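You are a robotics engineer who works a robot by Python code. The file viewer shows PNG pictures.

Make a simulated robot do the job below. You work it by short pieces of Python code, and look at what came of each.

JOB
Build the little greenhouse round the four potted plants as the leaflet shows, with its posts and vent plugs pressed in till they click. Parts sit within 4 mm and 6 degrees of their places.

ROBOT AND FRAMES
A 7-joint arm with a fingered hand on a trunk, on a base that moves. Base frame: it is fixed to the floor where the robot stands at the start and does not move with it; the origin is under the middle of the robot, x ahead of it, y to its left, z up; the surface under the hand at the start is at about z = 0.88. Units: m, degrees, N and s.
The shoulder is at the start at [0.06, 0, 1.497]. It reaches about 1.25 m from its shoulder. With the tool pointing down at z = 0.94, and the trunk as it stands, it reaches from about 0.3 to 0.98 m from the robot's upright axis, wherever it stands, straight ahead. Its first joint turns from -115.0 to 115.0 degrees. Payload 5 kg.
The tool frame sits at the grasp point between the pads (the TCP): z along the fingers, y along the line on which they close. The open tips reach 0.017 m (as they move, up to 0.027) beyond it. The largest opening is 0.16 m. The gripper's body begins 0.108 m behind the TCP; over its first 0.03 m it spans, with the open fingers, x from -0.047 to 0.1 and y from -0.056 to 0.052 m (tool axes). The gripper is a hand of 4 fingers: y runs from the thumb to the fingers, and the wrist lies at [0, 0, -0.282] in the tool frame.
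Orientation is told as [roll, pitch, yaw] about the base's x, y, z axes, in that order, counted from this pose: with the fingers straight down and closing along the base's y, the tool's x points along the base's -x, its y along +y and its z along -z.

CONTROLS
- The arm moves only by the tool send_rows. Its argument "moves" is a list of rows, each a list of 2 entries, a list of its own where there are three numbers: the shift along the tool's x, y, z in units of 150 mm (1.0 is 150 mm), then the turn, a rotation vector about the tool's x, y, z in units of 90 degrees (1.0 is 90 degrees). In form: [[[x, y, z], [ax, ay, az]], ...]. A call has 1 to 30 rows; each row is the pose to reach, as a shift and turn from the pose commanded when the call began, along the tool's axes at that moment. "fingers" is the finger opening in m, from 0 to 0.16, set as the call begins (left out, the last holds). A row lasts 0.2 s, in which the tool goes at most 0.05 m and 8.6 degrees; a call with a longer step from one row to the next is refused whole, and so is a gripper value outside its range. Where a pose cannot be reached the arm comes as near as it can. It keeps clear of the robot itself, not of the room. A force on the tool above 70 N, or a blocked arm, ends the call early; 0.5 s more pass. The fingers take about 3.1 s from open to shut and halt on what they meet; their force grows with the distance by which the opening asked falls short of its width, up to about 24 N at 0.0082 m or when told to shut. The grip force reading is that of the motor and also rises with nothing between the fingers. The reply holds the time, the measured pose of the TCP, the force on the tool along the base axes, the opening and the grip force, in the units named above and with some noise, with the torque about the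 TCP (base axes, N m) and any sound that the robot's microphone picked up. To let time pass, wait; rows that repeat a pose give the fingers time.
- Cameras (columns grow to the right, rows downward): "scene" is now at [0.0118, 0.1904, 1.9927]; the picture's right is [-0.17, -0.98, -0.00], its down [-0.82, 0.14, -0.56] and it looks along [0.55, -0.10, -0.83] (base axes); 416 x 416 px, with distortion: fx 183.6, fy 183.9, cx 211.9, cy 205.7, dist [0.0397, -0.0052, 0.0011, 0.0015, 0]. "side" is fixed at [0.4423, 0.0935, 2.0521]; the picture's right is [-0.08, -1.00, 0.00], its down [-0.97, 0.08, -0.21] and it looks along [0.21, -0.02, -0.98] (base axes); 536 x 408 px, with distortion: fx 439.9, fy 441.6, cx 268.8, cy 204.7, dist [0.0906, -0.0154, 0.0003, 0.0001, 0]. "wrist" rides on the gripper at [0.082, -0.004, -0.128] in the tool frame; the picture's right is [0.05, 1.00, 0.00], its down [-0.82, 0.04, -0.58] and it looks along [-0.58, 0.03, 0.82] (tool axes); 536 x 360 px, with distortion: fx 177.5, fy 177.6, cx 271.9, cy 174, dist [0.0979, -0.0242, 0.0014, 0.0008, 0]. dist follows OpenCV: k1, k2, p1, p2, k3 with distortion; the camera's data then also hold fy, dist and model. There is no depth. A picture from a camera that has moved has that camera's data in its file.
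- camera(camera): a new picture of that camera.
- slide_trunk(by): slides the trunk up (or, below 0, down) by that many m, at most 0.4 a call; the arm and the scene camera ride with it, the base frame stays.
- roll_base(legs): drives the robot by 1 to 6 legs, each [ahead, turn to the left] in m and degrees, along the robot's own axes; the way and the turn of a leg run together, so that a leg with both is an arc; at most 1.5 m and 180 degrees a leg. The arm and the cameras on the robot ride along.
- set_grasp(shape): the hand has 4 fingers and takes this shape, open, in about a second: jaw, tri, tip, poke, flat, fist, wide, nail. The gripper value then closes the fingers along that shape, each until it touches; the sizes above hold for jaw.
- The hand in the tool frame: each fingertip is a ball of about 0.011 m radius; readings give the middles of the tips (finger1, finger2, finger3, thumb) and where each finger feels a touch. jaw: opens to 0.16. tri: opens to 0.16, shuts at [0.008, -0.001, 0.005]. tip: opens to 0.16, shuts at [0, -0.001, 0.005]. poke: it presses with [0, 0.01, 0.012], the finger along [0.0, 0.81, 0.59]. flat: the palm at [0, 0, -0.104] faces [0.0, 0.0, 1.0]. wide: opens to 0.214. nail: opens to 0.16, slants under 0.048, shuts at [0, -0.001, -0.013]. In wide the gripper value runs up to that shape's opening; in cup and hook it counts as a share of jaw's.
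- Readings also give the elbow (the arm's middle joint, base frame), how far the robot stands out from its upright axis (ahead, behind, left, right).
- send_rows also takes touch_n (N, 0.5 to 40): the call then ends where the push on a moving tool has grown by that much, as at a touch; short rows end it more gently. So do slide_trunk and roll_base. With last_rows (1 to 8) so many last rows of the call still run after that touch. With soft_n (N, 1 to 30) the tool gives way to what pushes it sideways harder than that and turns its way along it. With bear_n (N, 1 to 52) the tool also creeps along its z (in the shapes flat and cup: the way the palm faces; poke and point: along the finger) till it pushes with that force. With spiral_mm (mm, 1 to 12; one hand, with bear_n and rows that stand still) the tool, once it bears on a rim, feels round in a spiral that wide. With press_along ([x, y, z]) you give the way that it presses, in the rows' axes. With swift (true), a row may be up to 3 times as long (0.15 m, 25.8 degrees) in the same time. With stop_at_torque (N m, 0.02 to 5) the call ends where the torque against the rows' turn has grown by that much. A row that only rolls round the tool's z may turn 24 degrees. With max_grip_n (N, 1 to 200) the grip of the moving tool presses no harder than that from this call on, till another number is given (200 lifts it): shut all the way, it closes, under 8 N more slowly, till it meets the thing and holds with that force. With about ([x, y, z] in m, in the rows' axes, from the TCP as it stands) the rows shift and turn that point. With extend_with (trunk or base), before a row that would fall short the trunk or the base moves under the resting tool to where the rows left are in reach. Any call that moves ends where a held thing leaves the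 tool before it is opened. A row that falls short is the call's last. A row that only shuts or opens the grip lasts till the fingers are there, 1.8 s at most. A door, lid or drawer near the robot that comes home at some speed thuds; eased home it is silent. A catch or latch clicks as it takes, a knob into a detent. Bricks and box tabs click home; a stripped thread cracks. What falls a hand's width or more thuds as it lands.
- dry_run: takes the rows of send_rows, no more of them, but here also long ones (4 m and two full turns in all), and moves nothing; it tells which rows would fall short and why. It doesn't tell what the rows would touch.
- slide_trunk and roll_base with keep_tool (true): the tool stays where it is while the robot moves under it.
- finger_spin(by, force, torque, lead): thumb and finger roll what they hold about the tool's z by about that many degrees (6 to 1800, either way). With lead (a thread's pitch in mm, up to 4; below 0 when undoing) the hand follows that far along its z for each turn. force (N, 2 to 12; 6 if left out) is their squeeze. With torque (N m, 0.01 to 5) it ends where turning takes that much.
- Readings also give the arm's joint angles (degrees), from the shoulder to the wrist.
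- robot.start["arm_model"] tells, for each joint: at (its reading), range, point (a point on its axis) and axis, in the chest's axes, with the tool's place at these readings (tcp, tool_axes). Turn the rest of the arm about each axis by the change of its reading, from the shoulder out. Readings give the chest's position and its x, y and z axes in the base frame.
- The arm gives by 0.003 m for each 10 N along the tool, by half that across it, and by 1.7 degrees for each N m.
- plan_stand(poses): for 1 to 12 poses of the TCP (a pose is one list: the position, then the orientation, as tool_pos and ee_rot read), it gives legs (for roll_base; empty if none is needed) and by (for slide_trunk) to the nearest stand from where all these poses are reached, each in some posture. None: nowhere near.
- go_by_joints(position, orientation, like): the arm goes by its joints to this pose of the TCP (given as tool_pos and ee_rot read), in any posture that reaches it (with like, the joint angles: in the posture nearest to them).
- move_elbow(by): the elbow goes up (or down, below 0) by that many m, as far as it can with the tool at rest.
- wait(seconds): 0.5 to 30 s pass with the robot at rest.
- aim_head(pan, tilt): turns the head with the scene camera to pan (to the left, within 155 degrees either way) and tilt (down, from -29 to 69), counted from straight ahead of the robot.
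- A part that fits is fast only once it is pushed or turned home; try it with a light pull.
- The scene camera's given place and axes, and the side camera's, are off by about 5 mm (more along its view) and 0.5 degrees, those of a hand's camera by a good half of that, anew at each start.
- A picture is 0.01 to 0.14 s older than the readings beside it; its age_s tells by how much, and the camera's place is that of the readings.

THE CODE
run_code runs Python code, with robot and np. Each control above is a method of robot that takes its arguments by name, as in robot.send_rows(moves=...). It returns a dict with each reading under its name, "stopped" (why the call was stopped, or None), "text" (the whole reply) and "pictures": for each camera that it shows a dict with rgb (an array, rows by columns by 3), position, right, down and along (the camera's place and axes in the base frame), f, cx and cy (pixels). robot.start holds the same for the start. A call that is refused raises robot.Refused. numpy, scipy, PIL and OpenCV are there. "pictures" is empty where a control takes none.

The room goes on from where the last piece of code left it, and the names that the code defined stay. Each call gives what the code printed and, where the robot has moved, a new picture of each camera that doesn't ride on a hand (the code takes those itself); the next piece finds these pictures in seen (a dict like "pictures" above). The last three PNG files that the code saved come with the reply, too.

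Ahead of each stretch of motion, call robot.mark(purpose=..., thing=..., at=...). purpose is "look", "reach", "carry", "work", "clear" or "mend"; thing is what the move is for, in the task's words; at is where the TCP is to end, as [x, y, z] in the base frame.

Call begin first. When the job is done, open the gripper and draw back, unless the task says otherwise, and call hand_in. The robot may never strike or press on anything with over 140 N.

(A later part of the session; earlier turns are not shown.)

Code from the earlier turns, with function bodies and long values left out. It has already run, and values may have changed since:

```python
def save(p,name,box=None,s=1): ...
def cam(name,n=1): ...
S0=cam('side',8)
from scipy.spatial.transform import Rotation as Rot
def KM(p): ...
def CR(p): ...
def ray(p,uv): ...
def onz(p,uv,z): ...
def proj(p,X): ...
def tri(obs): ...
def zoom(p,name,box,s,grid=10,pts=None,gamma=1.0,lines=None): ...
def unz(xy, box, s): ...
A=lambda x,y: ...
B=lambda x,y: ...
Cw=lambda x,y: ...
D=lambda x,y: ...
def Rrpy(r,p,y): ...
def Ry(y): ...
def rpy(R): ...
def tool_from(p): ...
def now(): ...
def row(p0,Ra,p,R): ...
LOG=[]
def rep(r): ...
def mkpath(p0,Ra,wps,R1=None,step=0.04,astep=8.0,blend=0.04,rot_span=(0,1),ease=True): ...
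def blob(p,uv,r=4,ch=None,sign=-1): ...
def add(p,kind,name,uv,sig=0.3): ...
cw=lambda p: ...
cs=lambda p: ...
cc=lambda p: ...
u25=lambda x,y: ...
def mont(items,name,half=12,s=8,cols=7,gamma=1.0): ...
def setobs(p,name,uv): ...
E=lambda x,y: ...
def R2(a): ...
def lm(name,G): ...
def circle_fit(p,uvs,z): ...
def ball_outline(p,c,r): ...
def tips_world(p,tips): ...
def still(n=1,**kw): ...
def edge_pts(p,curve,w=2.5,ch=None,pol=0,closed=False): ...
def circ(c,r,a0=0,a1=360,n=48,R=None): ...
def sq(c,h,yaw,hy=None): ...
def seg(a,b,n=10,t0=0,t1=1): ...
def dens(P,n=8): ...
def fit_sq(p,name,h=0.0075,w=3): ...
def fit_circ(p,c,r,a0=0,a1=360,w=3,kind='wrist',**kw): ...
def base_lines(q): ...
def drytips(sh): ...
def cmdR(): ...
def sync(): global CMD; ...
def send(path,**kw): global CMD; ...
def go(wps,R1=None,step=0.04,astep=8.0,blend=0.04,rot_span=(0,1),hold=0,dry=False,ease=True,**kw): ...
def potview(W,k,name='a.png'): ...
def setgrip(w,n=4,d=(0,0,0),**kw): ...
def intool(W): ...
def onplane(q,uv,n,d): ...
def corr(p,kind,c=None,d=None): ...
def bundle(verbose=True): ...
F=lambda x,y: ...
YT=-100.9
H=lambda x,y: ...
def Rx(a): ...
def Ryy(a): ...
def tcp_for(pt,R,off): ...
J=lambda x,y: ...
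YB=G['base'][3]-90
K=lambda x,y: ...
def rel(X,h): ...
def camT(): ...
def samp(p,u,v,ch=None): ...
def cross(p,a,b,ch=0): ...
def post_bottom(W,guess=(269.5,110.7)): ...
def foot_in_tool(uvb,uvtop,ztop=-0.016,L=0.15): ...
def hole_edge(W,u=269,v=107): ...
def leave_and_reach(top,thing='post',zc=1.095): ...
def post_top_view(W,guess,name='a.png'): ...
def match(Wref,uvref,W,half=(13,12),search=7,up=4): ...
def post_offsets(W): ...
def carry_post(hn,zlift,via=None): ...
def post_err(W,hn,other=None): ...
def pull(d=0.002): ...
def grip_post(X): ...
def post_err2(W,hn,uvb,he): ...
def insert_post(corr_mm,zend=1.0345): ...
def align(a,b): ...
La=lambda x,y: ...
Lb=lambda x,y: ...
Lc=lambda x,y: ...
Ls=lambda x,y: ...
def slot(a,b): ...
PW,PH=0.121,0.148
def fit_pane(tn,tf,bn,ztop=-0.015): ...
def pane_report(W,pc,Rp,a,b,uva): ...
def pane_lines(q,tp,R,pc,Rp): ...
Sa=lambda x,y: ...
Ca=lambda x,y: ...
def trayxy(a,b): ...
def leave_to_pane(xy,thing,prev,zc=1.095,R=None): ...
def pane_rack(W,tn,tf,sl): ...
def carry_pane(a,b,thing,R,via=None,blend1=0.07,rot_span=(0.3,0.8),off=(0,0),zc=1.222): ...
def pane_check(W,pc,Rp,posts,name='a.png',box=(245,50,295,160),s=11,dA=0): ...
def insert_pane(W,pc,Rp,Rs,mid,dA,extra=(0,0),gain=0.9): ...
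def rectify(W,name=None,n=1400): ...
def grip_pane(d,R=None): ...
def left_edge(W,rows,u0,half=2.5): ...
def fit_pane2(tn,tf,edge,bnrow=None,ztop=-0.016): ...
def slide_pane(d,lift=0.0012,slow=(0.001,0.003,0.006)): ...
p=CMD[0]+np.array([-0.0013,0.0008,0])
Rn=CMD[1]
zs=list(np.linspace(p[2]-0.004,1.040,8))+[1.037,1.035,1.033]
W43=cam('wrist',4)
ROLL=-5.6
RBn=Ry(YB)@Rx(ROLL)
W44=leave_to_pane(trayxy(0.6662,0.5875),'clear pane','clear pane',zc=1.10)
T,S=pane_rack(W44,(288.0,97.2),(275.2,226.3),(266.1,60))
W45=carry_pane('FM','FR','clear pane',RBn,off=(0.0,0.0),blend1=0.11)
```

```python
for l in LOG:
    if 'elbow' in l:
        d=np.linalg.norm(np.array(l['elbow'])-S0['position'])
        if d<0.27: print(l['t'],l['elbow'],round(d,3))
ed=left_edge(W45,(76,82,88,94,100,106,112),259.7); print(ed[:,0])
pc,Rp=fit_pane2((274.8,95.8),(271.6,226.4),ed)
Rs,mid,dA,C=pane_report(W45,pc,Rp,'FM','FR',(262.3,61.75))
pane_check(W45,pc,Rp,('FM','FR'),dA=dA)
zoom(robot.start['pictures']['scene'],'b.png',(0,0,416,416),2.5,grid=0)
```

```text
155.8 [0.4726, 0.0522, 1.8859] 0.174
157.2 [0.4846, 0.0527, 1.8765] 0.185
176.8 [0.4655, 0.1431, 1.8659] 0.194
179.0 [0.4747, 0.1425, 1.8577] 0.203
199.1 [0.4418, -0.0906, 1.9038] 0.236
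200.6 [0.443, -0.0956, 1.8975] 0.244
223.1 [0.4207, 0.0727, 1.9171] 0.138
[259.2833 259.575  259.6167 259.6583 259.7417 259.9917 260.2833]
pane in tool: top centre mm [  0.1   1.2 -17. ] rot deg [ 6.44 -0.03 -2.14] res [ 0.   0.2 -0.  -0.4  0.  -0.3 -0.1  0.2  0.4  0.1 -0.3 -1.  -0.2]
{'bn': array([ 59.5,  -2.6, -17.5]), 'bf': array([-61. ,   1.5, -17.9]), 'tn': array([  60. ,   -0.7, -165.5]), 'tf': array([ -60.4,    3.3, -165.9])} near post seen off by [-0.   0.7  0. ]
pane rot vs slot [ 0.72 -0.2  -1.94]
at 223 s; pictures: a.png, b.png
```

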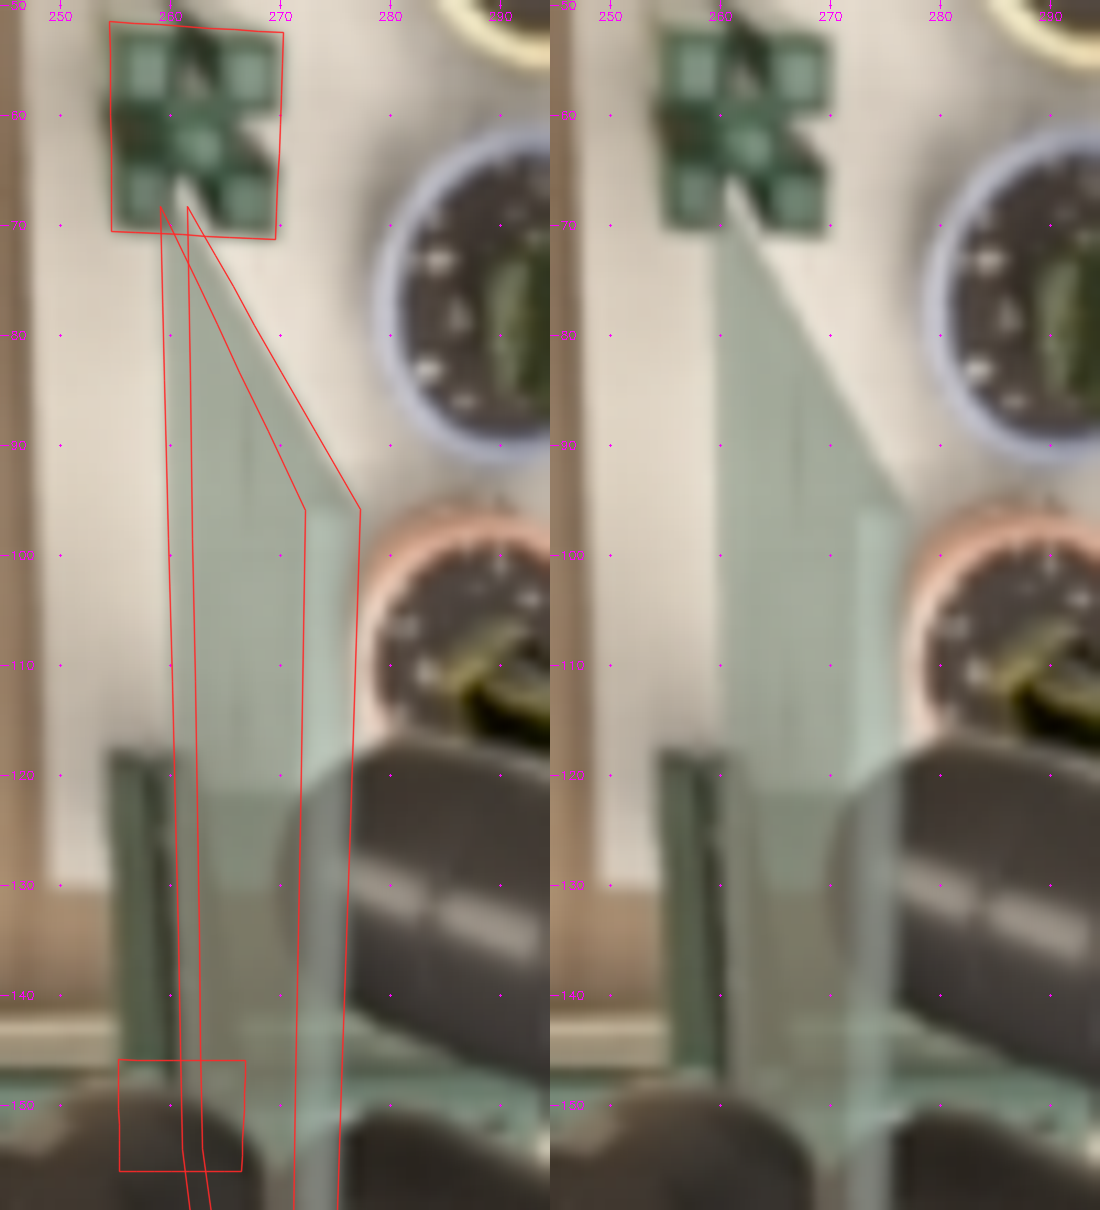

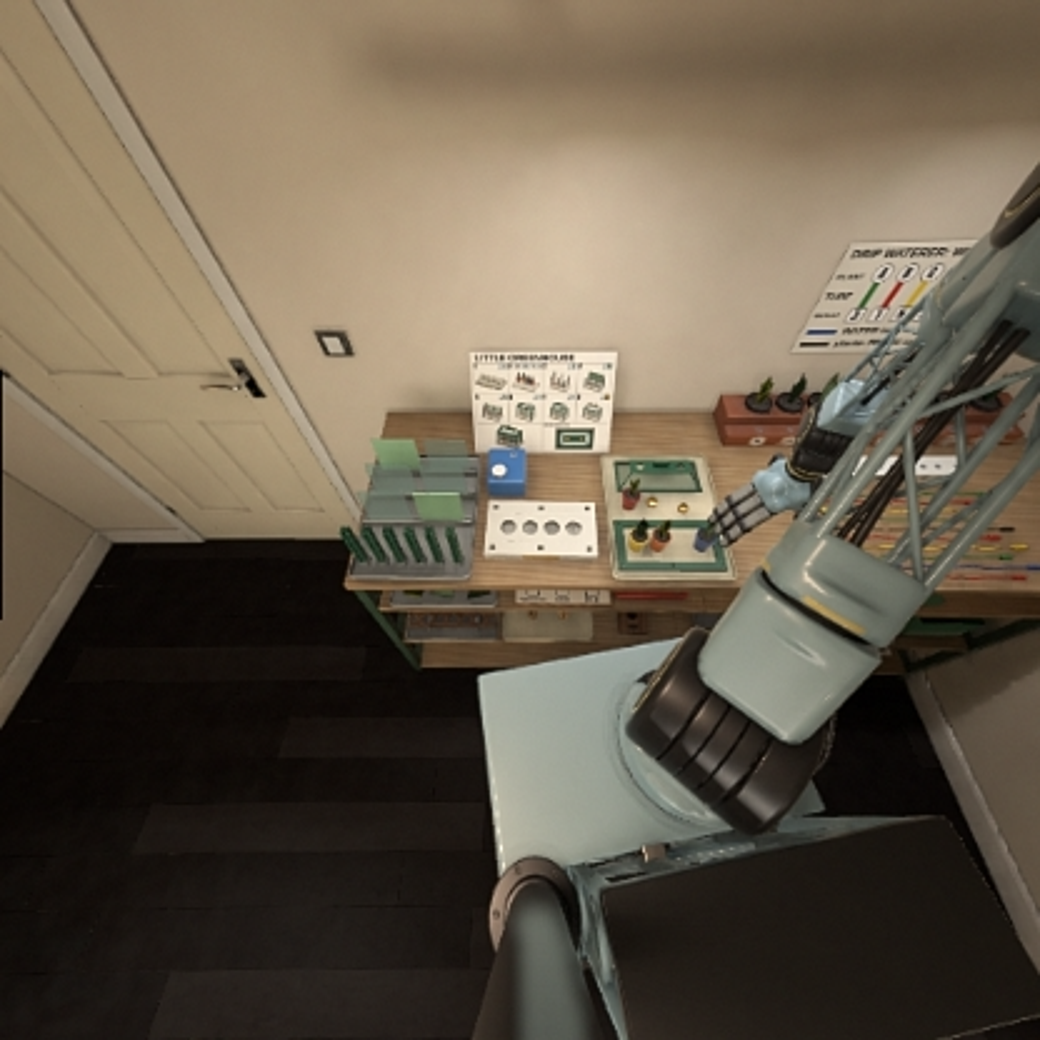

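```python
def insert_pane(W,pc,Rp,Rs,mid,dA,extra=(0,0),gain=0.9):
    tp,R=tool_from(W); bc=pc+Rp@[0,0,PH]
    e=(tp+R@bc-(mid+dA))@Rs; rv=Rot.from_matrix(Rs@(R@Rp).T).as_rotvec()
    Rn=Rot.from_rotvec(rv).as_matrix()@CMD[1]
    b=CMD[0]+CMD[1]@bc+Rs@[-e[0]*gain+extra[0]*1e-3,-e[1]*gain+extra[1]*1e-3,0]
    p=b-Rn@bc; print('bottom err mm',(e*1e3).round(1),'shift',((p-CMD[0])*1e3).round(1),rpy(Rn).round(2))
    zs=[p[2]-d for d in (0.0005,0.002,0.004,0.006,0.009,0.012,0.015,0.0175,0.020,0.024)]; zs+=list(np.linspace(zs[-1],1.041,14)[1:])+[1.0385,1.0365,1.0345]
    r=send([((p[0],p[1],z),Rn) for z in zs],touch_n=6.5); print(r['fingertips'])
    return cam('wrist',5)
W46=insert_pane(W45,pc,Rp,Rs,mid,dA,(0,0.0))
zoom(W46,'a.png',(215,40,335,250),6,gamma=0.8); zoom(W46,'b.png',(250,50,295,105),16,gamma=0.8,grid=5)
```

```text
bottom err mm [ -0.7  -1.3 -17.7] shift [-0.4  0.2  0. ] [   6.31    0.22 -103.76]
stopped: stopped in row 26: the force on the tool changed by as much as was asked; the commanded pose now lies on the row's line, as far along as the tool got | t=232.1 tool_pos=[0.5903, -0.0021, 1.0361] ee_rot=[6.4, 0.3, -103.8] ft_force=[0.9, -0.3, 0.3] moment=[-0.04, 0.03, -0.02] grip_width=0.0001 grasp_force=14.3
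    touch : [[0.0303, -0.0006, 0.0044], [0.0001, -0.0002, 0.0053], [-0.0311, 0.0015, 0.0041], [-0.0004, -0.0033, 0.0053]]
    joints allow a turn about the tool's z of : [260.0, -290.0]
    stopped in row 26 : the force on the tool changed by as much as was asked; the commanded pose now lies on the row's line, as far along as the tool got
   sync cmd [ 0.5887 -0.0034  1.0348] [   6.32    0.2  -103.76]  meas-cmd mm [ 0.9 -0.5  0. ] [0.07 0.21 0.03]
   at [ 0.5896 -0.0039  1.0348] [   6.39    0.42 -103.73] err mm [ 0.9 -0.5  0. ] joints [17.6, 53.3, 18.1, 136.2, 46.1, -20.7, -38.6]
[[0.0298, 0.0075, 0.006], [0.0006, 0.0077, 0.0056], [-0.0299, 0.0087, 0.0048], [0.0, -0.0127, 0.0035]]
at 232 s; pictures: scene, side, a.png, b.png
```

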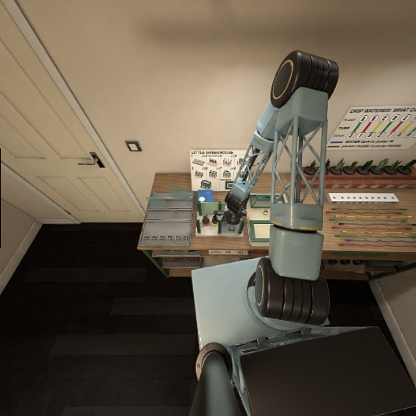

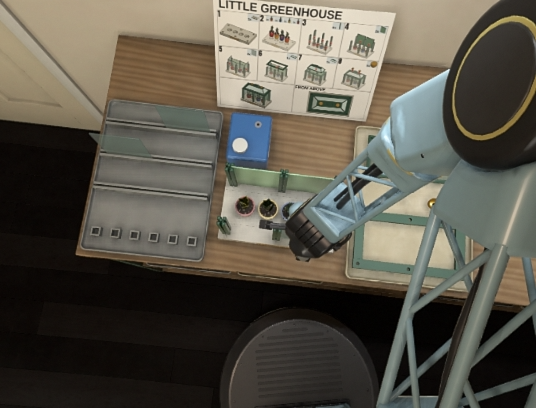

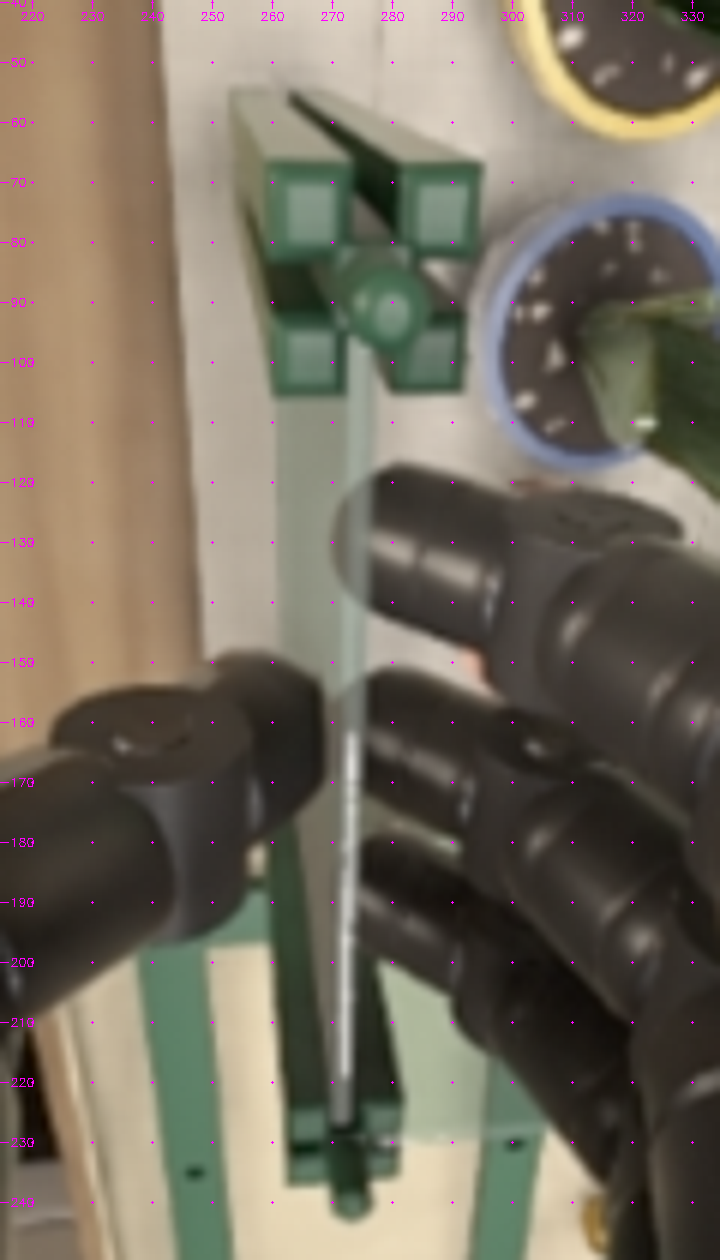

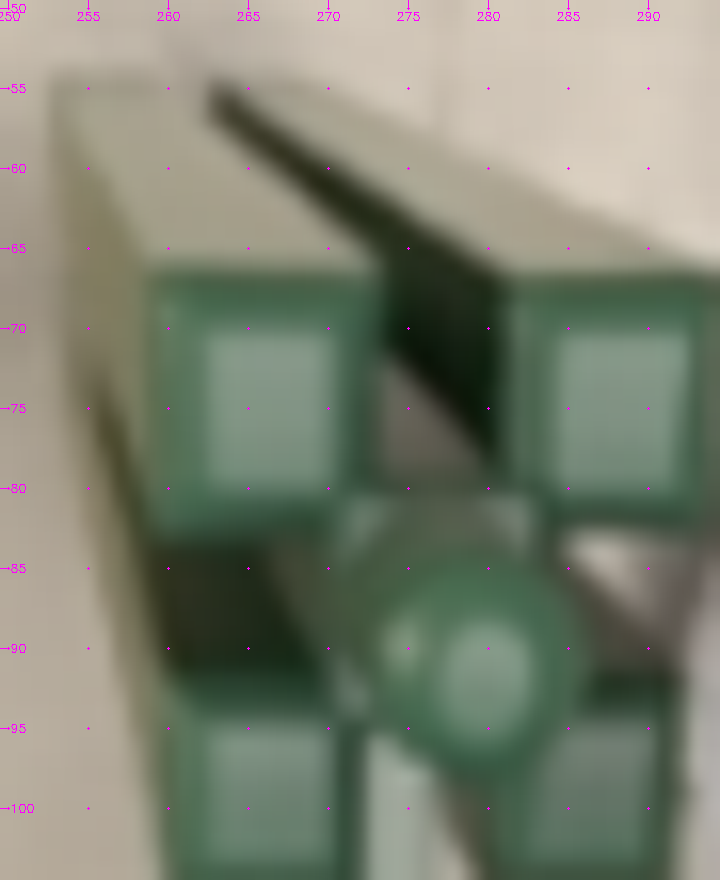

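```python
W47=leave_to_pane(trayxy(0.756,0.5872),'clear pane','clear pane',zc=1.10)
zoom(W47,'a.png',(215,40,335,250),6,gamma=0.8)
```

```text
stopped: None | t=233.8 tool_pos=[0.5897, -0.0045, 1.0363] ee_rot=[6.4, 0.5, -103.7] ft_force=[-0.1, -0.8, 0.0] moment=[0.03, 0.0, 0.0] grip_width=0.033 grasp_force=0.1
    joints allow a turn about the tool's z of : [260.0, -290.0]
   at [ 0.5895 -0.0047  1.0349] [   6.34    0.48 -103.83] err mm [ 0.8 -1.3 -0.4] joints [17.8, 53.4, 18.1, 136.2, 45.9, -20.8, -38.6]
   tips [[0.0298, 0.0271, 0.0063], [-0.0005, 0.026, 0.0064], [-0.0291, 0.0268, 0.0053], [0.001, -0.0284, 0.004]]
stopped: None | t=238.6 tool_pos=[0.8557, 0.4341, 1.0174] ee_rot=[5.5, 0.1, -100.8] ft_force=[-0.3, 0.1, -0.5] moment=[0.03, 0.02, 0.03] grip_width=0.0334 grasp_force=0.0
    joints allow a turn about the tool's z of : [160.0, -250.0]
   at [0.8558 0.4333 1.0177] [   5.37    0.18 -100.8 ] err mm [ 1.9 -0.2  0.7] joints [-53.1, 75.6, -35.9, 72.4, 48.2, 42.4, 16.4]
at 239 s; pictures: scene, side, a.png
```

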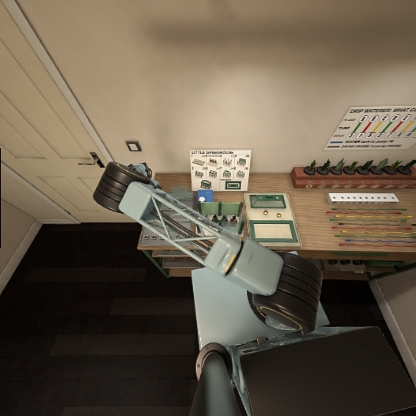

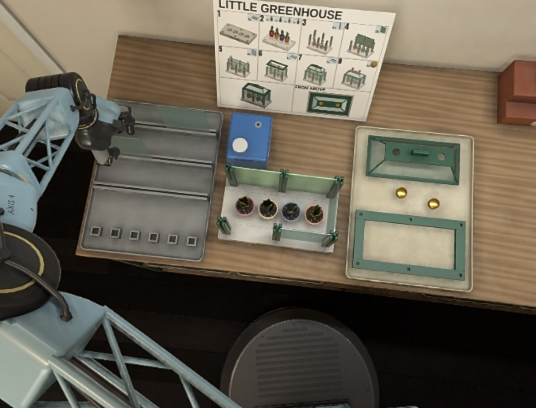

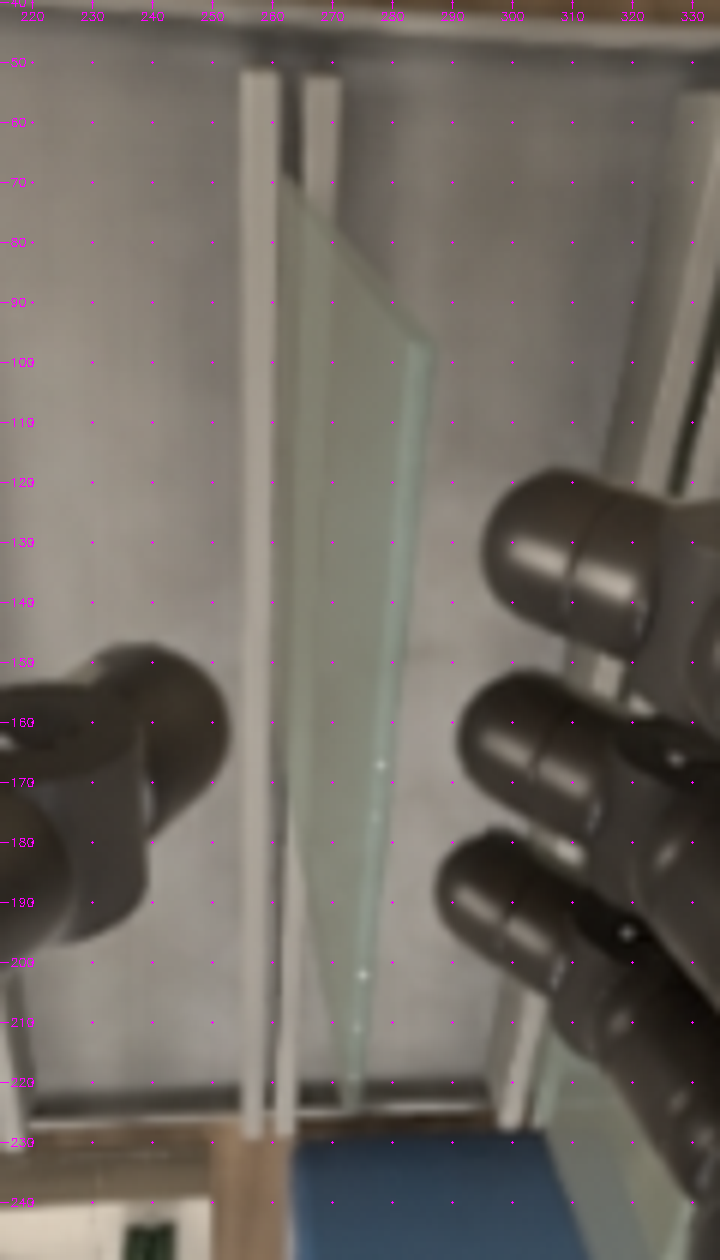

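```python
T,S=pane_rack(W47,(284.8,96.7),(273.2,225.8),(263.2,60))
grip_pane((max(-2.5,min(2.5,0.5*(S[0]+1.0))),T[1]*0.5))
W48=carry_pane('FL','FM','clear pane',RBn,off=(0.0,0.0),blend1=0.11)
zoom(W48,'a.png',(215,40,335,250),6,gamma=0.8); zoom(W48,'b.png',(250,50,295,105),20,gamma=0.8,grid=5); print(LOG[-1]['elbow'])
```

```text
top rel tool [ 3.8 -1.4 14.8] len 121.8 slot rel tool [  -3.3   70.1 -108.7]  abs slot 0.7551465712093018
stopped: None | t=241.7 tool_pos=[0.8525, 0.4324, 1.0183] ee_rot=[5.5, 0.1, -100.8] ft_force=[-0.1, 0.4, -0.5] moment=[0.01, -0.04, 0.02] grip_width=0.0001 grasp_force=13.4
    touch : [[0.0299, 0.001, 0.0047], [-0.0002, 0.0001, 0.0052], [-0.0305, 0.0009, 0.0043], [0.0005, -0.0022, 0.0052]]
    joints allow a turn about the tool's z of : [160.0, -250.0]
   at [0.8538 0.4331 1.0178] [   5.49    0.2  -100.86] err mm [1.2 0.  0.2] joints [-53.3, 75.2, -35.7, 73.2, 48.2, 41.9, 16.1]
[[0.0301, 0.0092, 0.0065], [0.0006, 0.0092, 0.006], [-0.0303, 0.0091, 0.0055], [0.0002, -0.012, 0.0039]]
19
stopped: None | t=245.8 tool_pos=[0.6154, 0.1247, 1.2039] ee_rot=[5.6, -0.2, -101.7] ft_force=[-0.5, 0.3, -1.5] moment=[-0.01, -0.04, 0.01] grip_width=0.0001 grasp_force=14.1
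    touch : [[0.0294, 0.0006, 0.0051], [-0.0004, 0.0009, 0.0051], [-0.031, 0.0014, 0.0046], [0.0, -0.0018, 0.0043]]
    joints allow a turn about the tool's z of : [210.0, -270.0]
   at [0.6151 0.1239 1.2029] [   5.5    -0.19 -101.79] err mm [-0.6  0.2 -0.7] joints [-45.4, 33.2, -32.6, 134.8, 52.3, 18.2, -20.5]
[[0.0301, 0.0092, 0.0065], [0.0006, 0.0092, 0.006], [-0.0303, 0.0091, 0.0055], [0.0002, -0.012, 0.0039]]
[0.387, 0.2017, 1.8957]
at 246 s; pictures: scene, side, a.png, b.png
```

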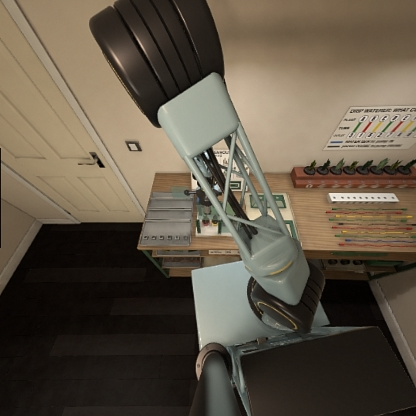

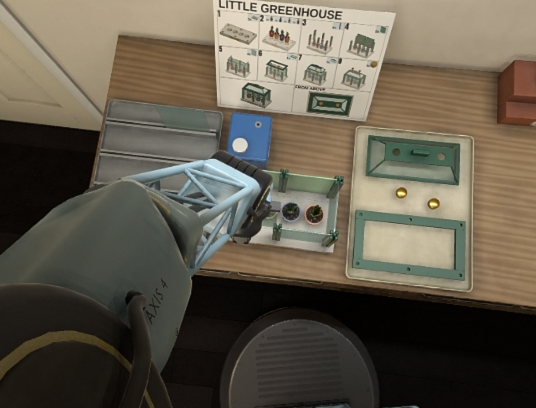

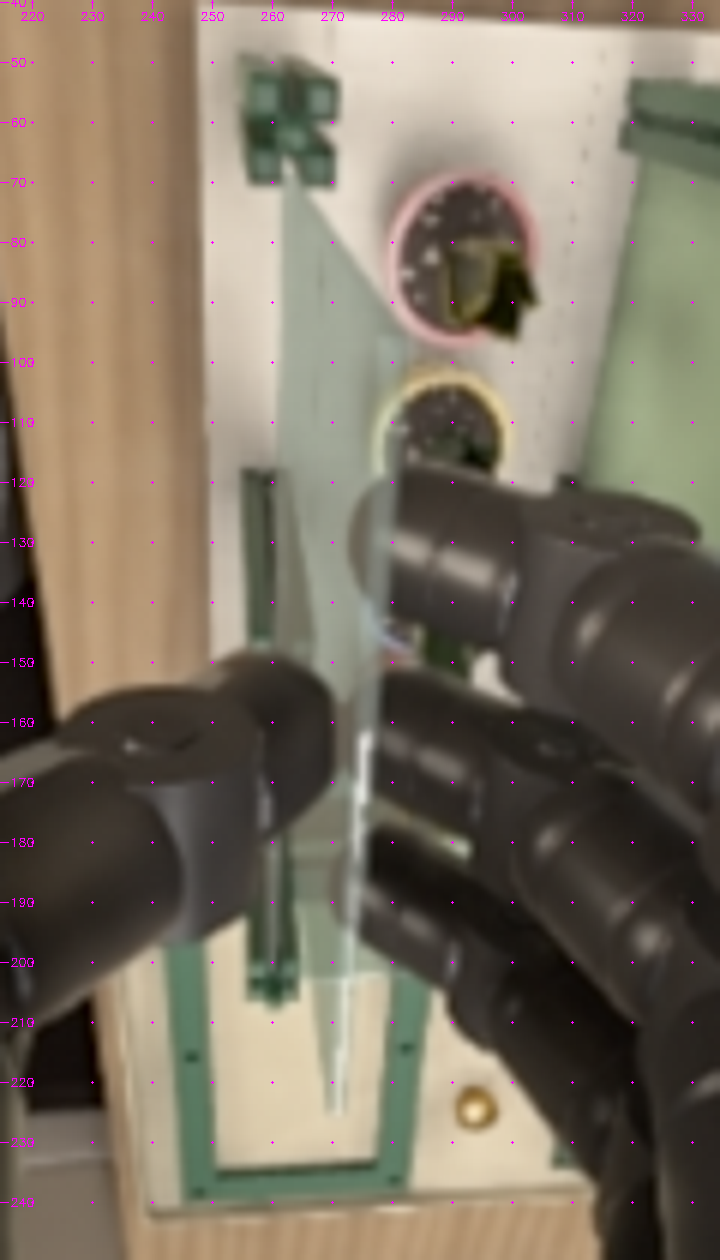

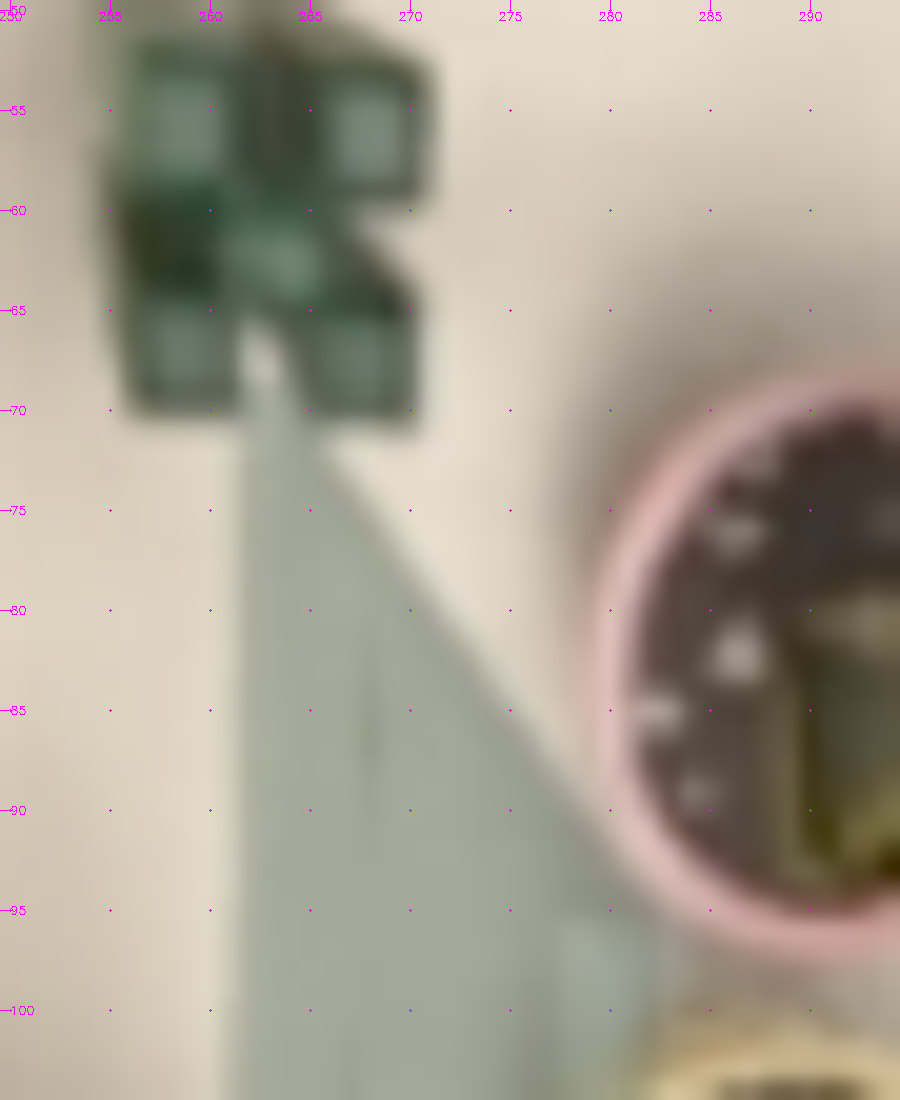

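```python
ed=left_edge(W48,(76,82,88,94,100,106,112),261.3); print(ed[:,0])
pc,Rp=fit_pane2((280.1,95.5),(270.4,225.3),ed,68.5)
Rs,mid,dA,C=pane_report(W48,pc,Rp,'FL','FM',(263.25,61.5))
pane_check(W48,pc,Rp,('FL','FM'),'c.png',dA=dA)
assert abs(C['bn'][1])<4 and abs(C['bf'][1])<4
W49=insert_pane(W48,pc,Rp,Rs,mid,dA,(0,0.0))
zoom(W49,'a.png',(215,40,335,250),6,gamma=0.8)
```

```text
[261.425  261.425  261.3417 261.425  261.0917 260.8    260.8   ]
pane in tool: top centre mm [  0.1   2.2 -15.7] rot deg [ 6.54 -0.07 -0.02] res [ 0.   0.2 -0.1  0.1  0.  -0.2 -0.2 -0.6  0.   0.6  0.3  0.3 -0.5 -0.8]
{'bn': array([ 59.8,  -2.2, -16.8]), 'bf': array([-60.7,  -2.1, -17.4]), 'tn': array([  60.5,    0.5, -164.8]), 'tf': array([ -60. ,    0.6, -165.3])} near post seen off by [ 0.4 -0.8  0. ]
pane rot vs slot [ 1.03 -0.27 -0.05]
bottom err mm [ -0.8  -1.3 -17.1] shift [-1.1  0.3  0. ] [   6.63    0.27 -101.87]
stopped: stopped in row 26: the force on the tool changed by as much as was asked; the commanded pose now lies on the row's line, as far along as the tool got | t=254.6 tool_pos=[0.6147, 0.1248, 1.0371] ee_rot=[6.6, 0.4, -101.7] ft_force=[-0.4, 0.0, 2.4] moment=[0.01, 0.04, -0.06] grip_width=0.0001 grasp_force=14.5
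    touch : [[0.0304, 0.001, 0.0047], [0.0004, 0.0011, 0.0052], [-0.0293, 0.001, 0.005], [0.0002, -0.0024, 0.005]]
    joints allow a turn about the tool's z of : [250.0, -300.0]
    stopped in row 26 : the force on the tool changed by as much as was asked; the commanded pose now lies on the row's line, as far along as the tool got
   sync cmd [0.6146 0.1239 1.0383] [   6.63    0.27 -101.88]  meas-cmd mm [ 2.2  0.7 -1.9] [-0.01  0.06  0.15]
   at [0.6169 0.1246 1.0364] [   6.62    0.33 -101.72] err mm [ 2.2  0.7 -1.9] joints [-4.9, 52.0, 12.5, 130.7, 56.1, -14.7, -31.9]
[[0.0301, 0.0092, 0.0065], [0.0006, 0.0092, 0.006], [-0.0303, 0.0091, 0.0055], [0.0002, -0.012, 0.0039]]
at 255 s; pictures: scene, side, c.png, a.png
```

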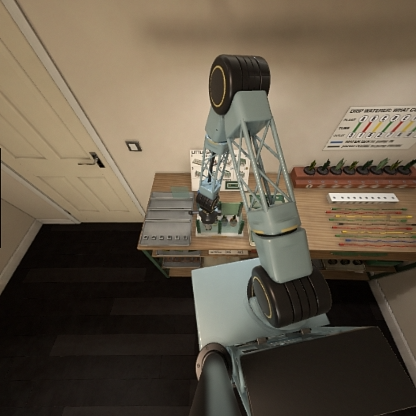

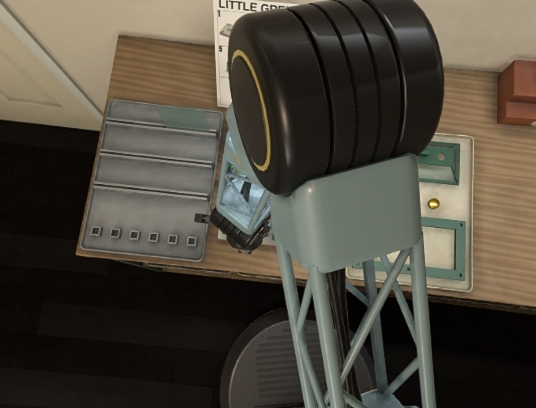

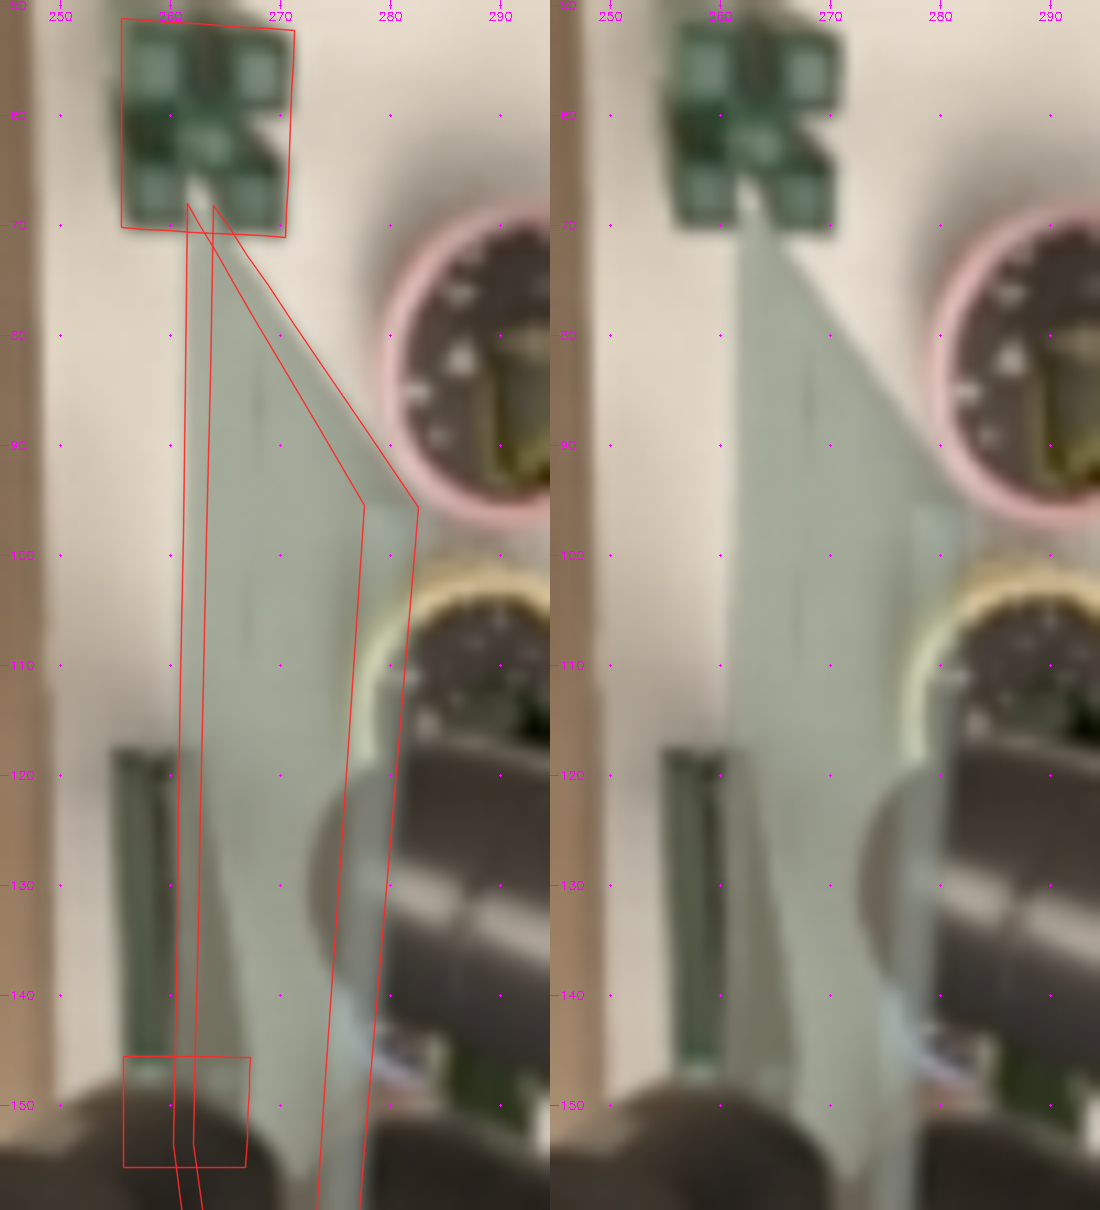

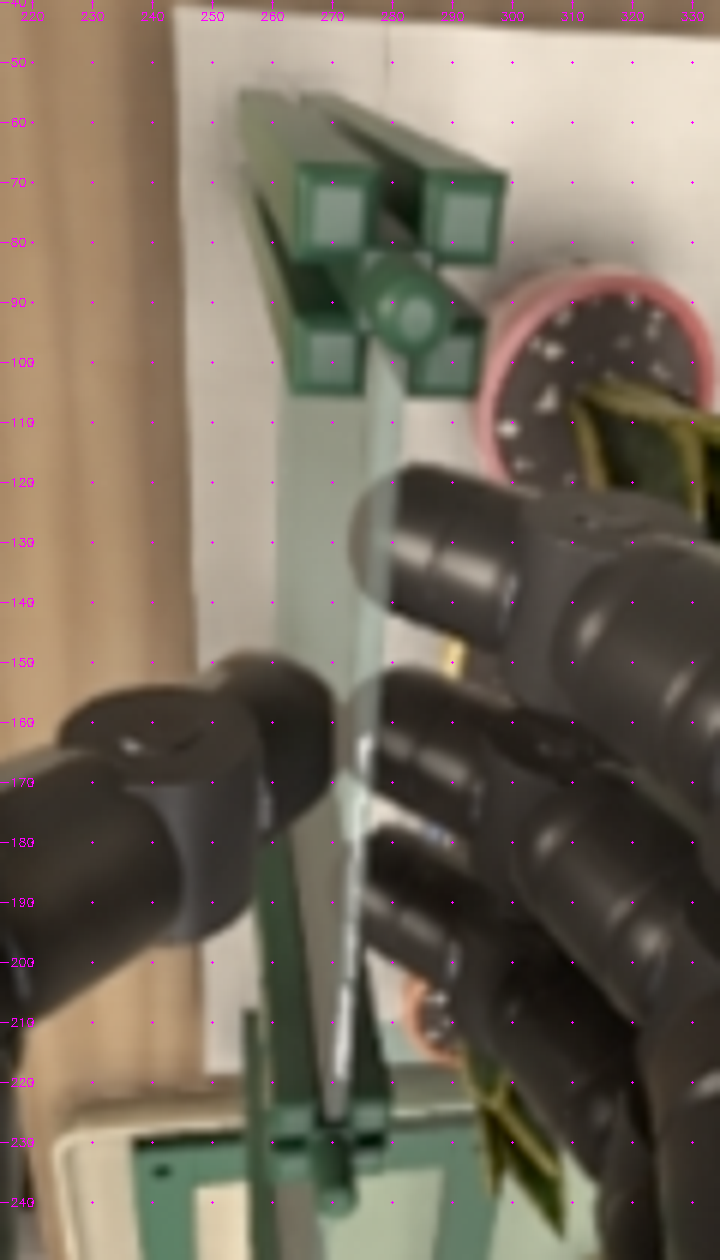

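```python
ROLL=-6.0; RPn=Ry(YT)@Rx(ROLL); RBn=Ry(YB)@Rx(ROLL); REn=Ry(YB+90)@Rx(ROLL)
W50=leave_to_pane(trayxy(0.8455,0.4432),'clear pane','clear pane',zc=1.10)
zoom(W50,'a.png',(215,40,335,250),6,gamma=0.8)
```

```text
stopped: None | t=256.7 tool_pos=[0.6144, 0.1244, 1.0366] ee_rot=[6.6, 0.4, -101.7] ft_force=[-0.7, -1.0, -0.9] moment=[0.04, 0.01, 0.03] grip_width=0.0333 grasp_force=0.1
    joints allow a turn about the tool's z of : [250.0, -300.0]
   at [0.6154 0.1243 1.036 ] [   6.55    0.44 -101.63] err mm [ 0.8  0.4 -2.8] joints [-4.8, 51.9, 12.6, 130.9, 56.0, -14.8, -31.9]
   tips [[0.03, 0.0269, 0.0068], [0.0005, 0.0269, 0.0074], [-0.0298, 0.0278, 0.0059], [-0.0001, -0.0302, 0.004]]
stopped: None | t=260.3 tool_pos=[0.9158, 0.274, 1.0183] ee_rot=[6.2, -0.1, -100.8] ft_force=[-0.1, -0.1, 0.2] moment=[-0.03, 0.03, 0.02] grip_width=0.0334 grasp_force=0.0
    joints allow a turn about the tool's z of : [180.0, -240.0]
   at [0.9164 0.2742 1.017 ] [   6.24    0.09 -100.82] err mm [ 1.8 -1.1 -0.1] joints [-41.0, 73.4, -33.7, 77.3, 49.2, 38.2, 1.4]
at 260 s; pictures: scene, side, a.png
```

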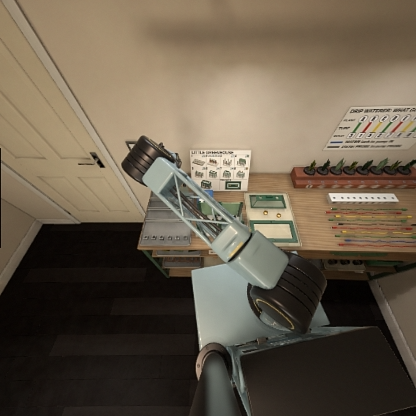

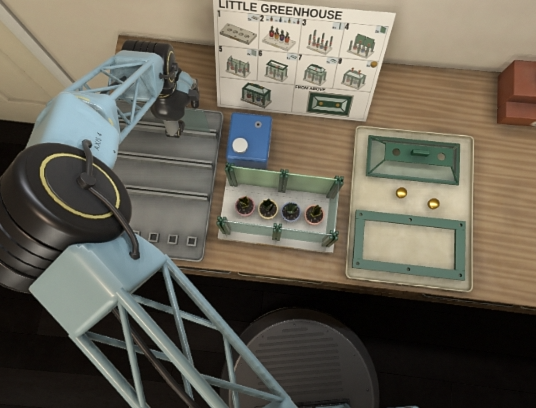

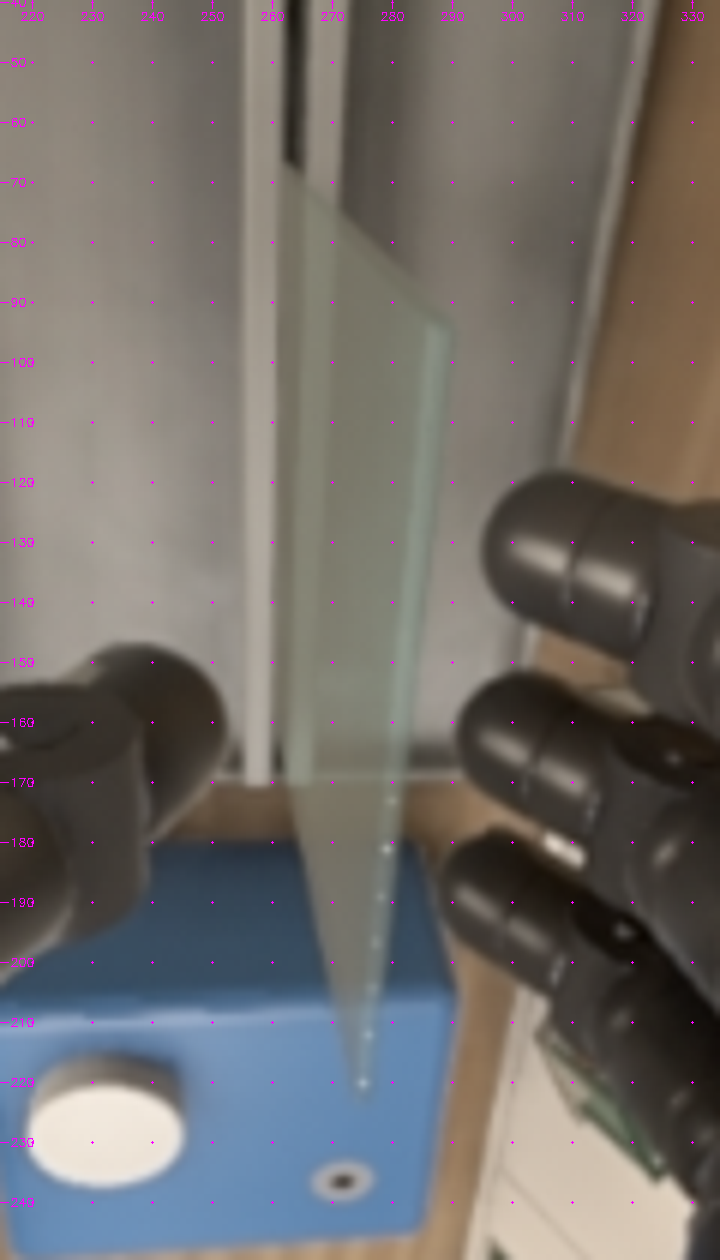

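```python
T,S=pane_rack(W50,(287.7,93.7),(275.0,223.8),(263.5,58))
grip_pane((max(-2.5,min(2.5,0.5*(S[0]+1.0))),T[1]*0.6))
W51=carry_pane('FL','BL','clear pane',REn,off=(0.0,0.0),blend1=0.07,rot_span=(0.25,0.93))
zoom(W51,'a.png',(215,40,335,250),6,gamma=0.8); zoom(W51,'b.png',(250,50,295,105),20,gamma=0.8,grid=5); print(LOG[-1]['elbow'])
```

```text
top rel tool [ 5.1  1.4 15.5] len 120.1 slot rel tool [  -1.4   71.8 -108. ]  abs slot 0.8465826152478342
stopped: None | t=263.2 tool_pos=[0.9155, 0.2758, 1.0179] ee_rot=[6.2, -0.1, -100.8] ft_force=[0.2, -0.6, 0.2] moment=[-0.02, 0.0, 0.0] grip_width=0.0 grasp_force=14.1
    touch : [[0.0304, -0.0006, 0.0059], [-0.0007, -0.0015, 0.0054], [-0.03, 0.0005, 0.0057], [-0.0005, -0.0043, 0.0053]]
    joints allow a turn about the tool's z of : [180.0, -240.0]
   at [0.9152 0.2757 1.0165] [   6.26    0.1  -100.77] err mm [ 0.7 -0.4 -1.2] joints [-41.1, 73.4, -33.6, 77.3, 49.2, 38.1, 1.5]
[[0.0298, 0.0077, 0.006], [0.0002, 0.0065, 0.0075], [-0.0303, 0.0078, 0.0061], [0.0, -0.0124, 0.0044]]
21
stopped: None | t=267.8 tool_pos=[0.6932, 0.1744, 1.2032] ee_rot=[5.7, 0.2, -12.1] ft_force=[-0.4, -0.1, -0.5] moment=[0.0, 0.01, -0.03] grip_width=0.0 grasp_force=14.4
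    touch : [[0.0306, -0.0008, 0.005], [-0.0003, -0.001, 0.0059], [-0.03, 0.0007, 0.0048], [-0.0002, -0.0039, 0.0052]]
    joints allow a turn about the tool's z of : [290.0, -170.0]
   at [0.6938 0.1731 1.2027] [  5.81   0.17 -12.11] err mm [ 1.5 -1.5 -0.9] joints [-24.7, 34.9, -11.2, 121.0, 28.6, 24.7, -88.3]
[[0.0301, 0.0073, 0.0056], [0.0002, 0.0065, 0.0075], [-0.0311, 0.0086, 0.0059], [0.0, -0.0124, 0.0044]]
[0.4536, 0.1259, 1.8825]
at 268 s; pictures: scene, side, a.png, b.png
```

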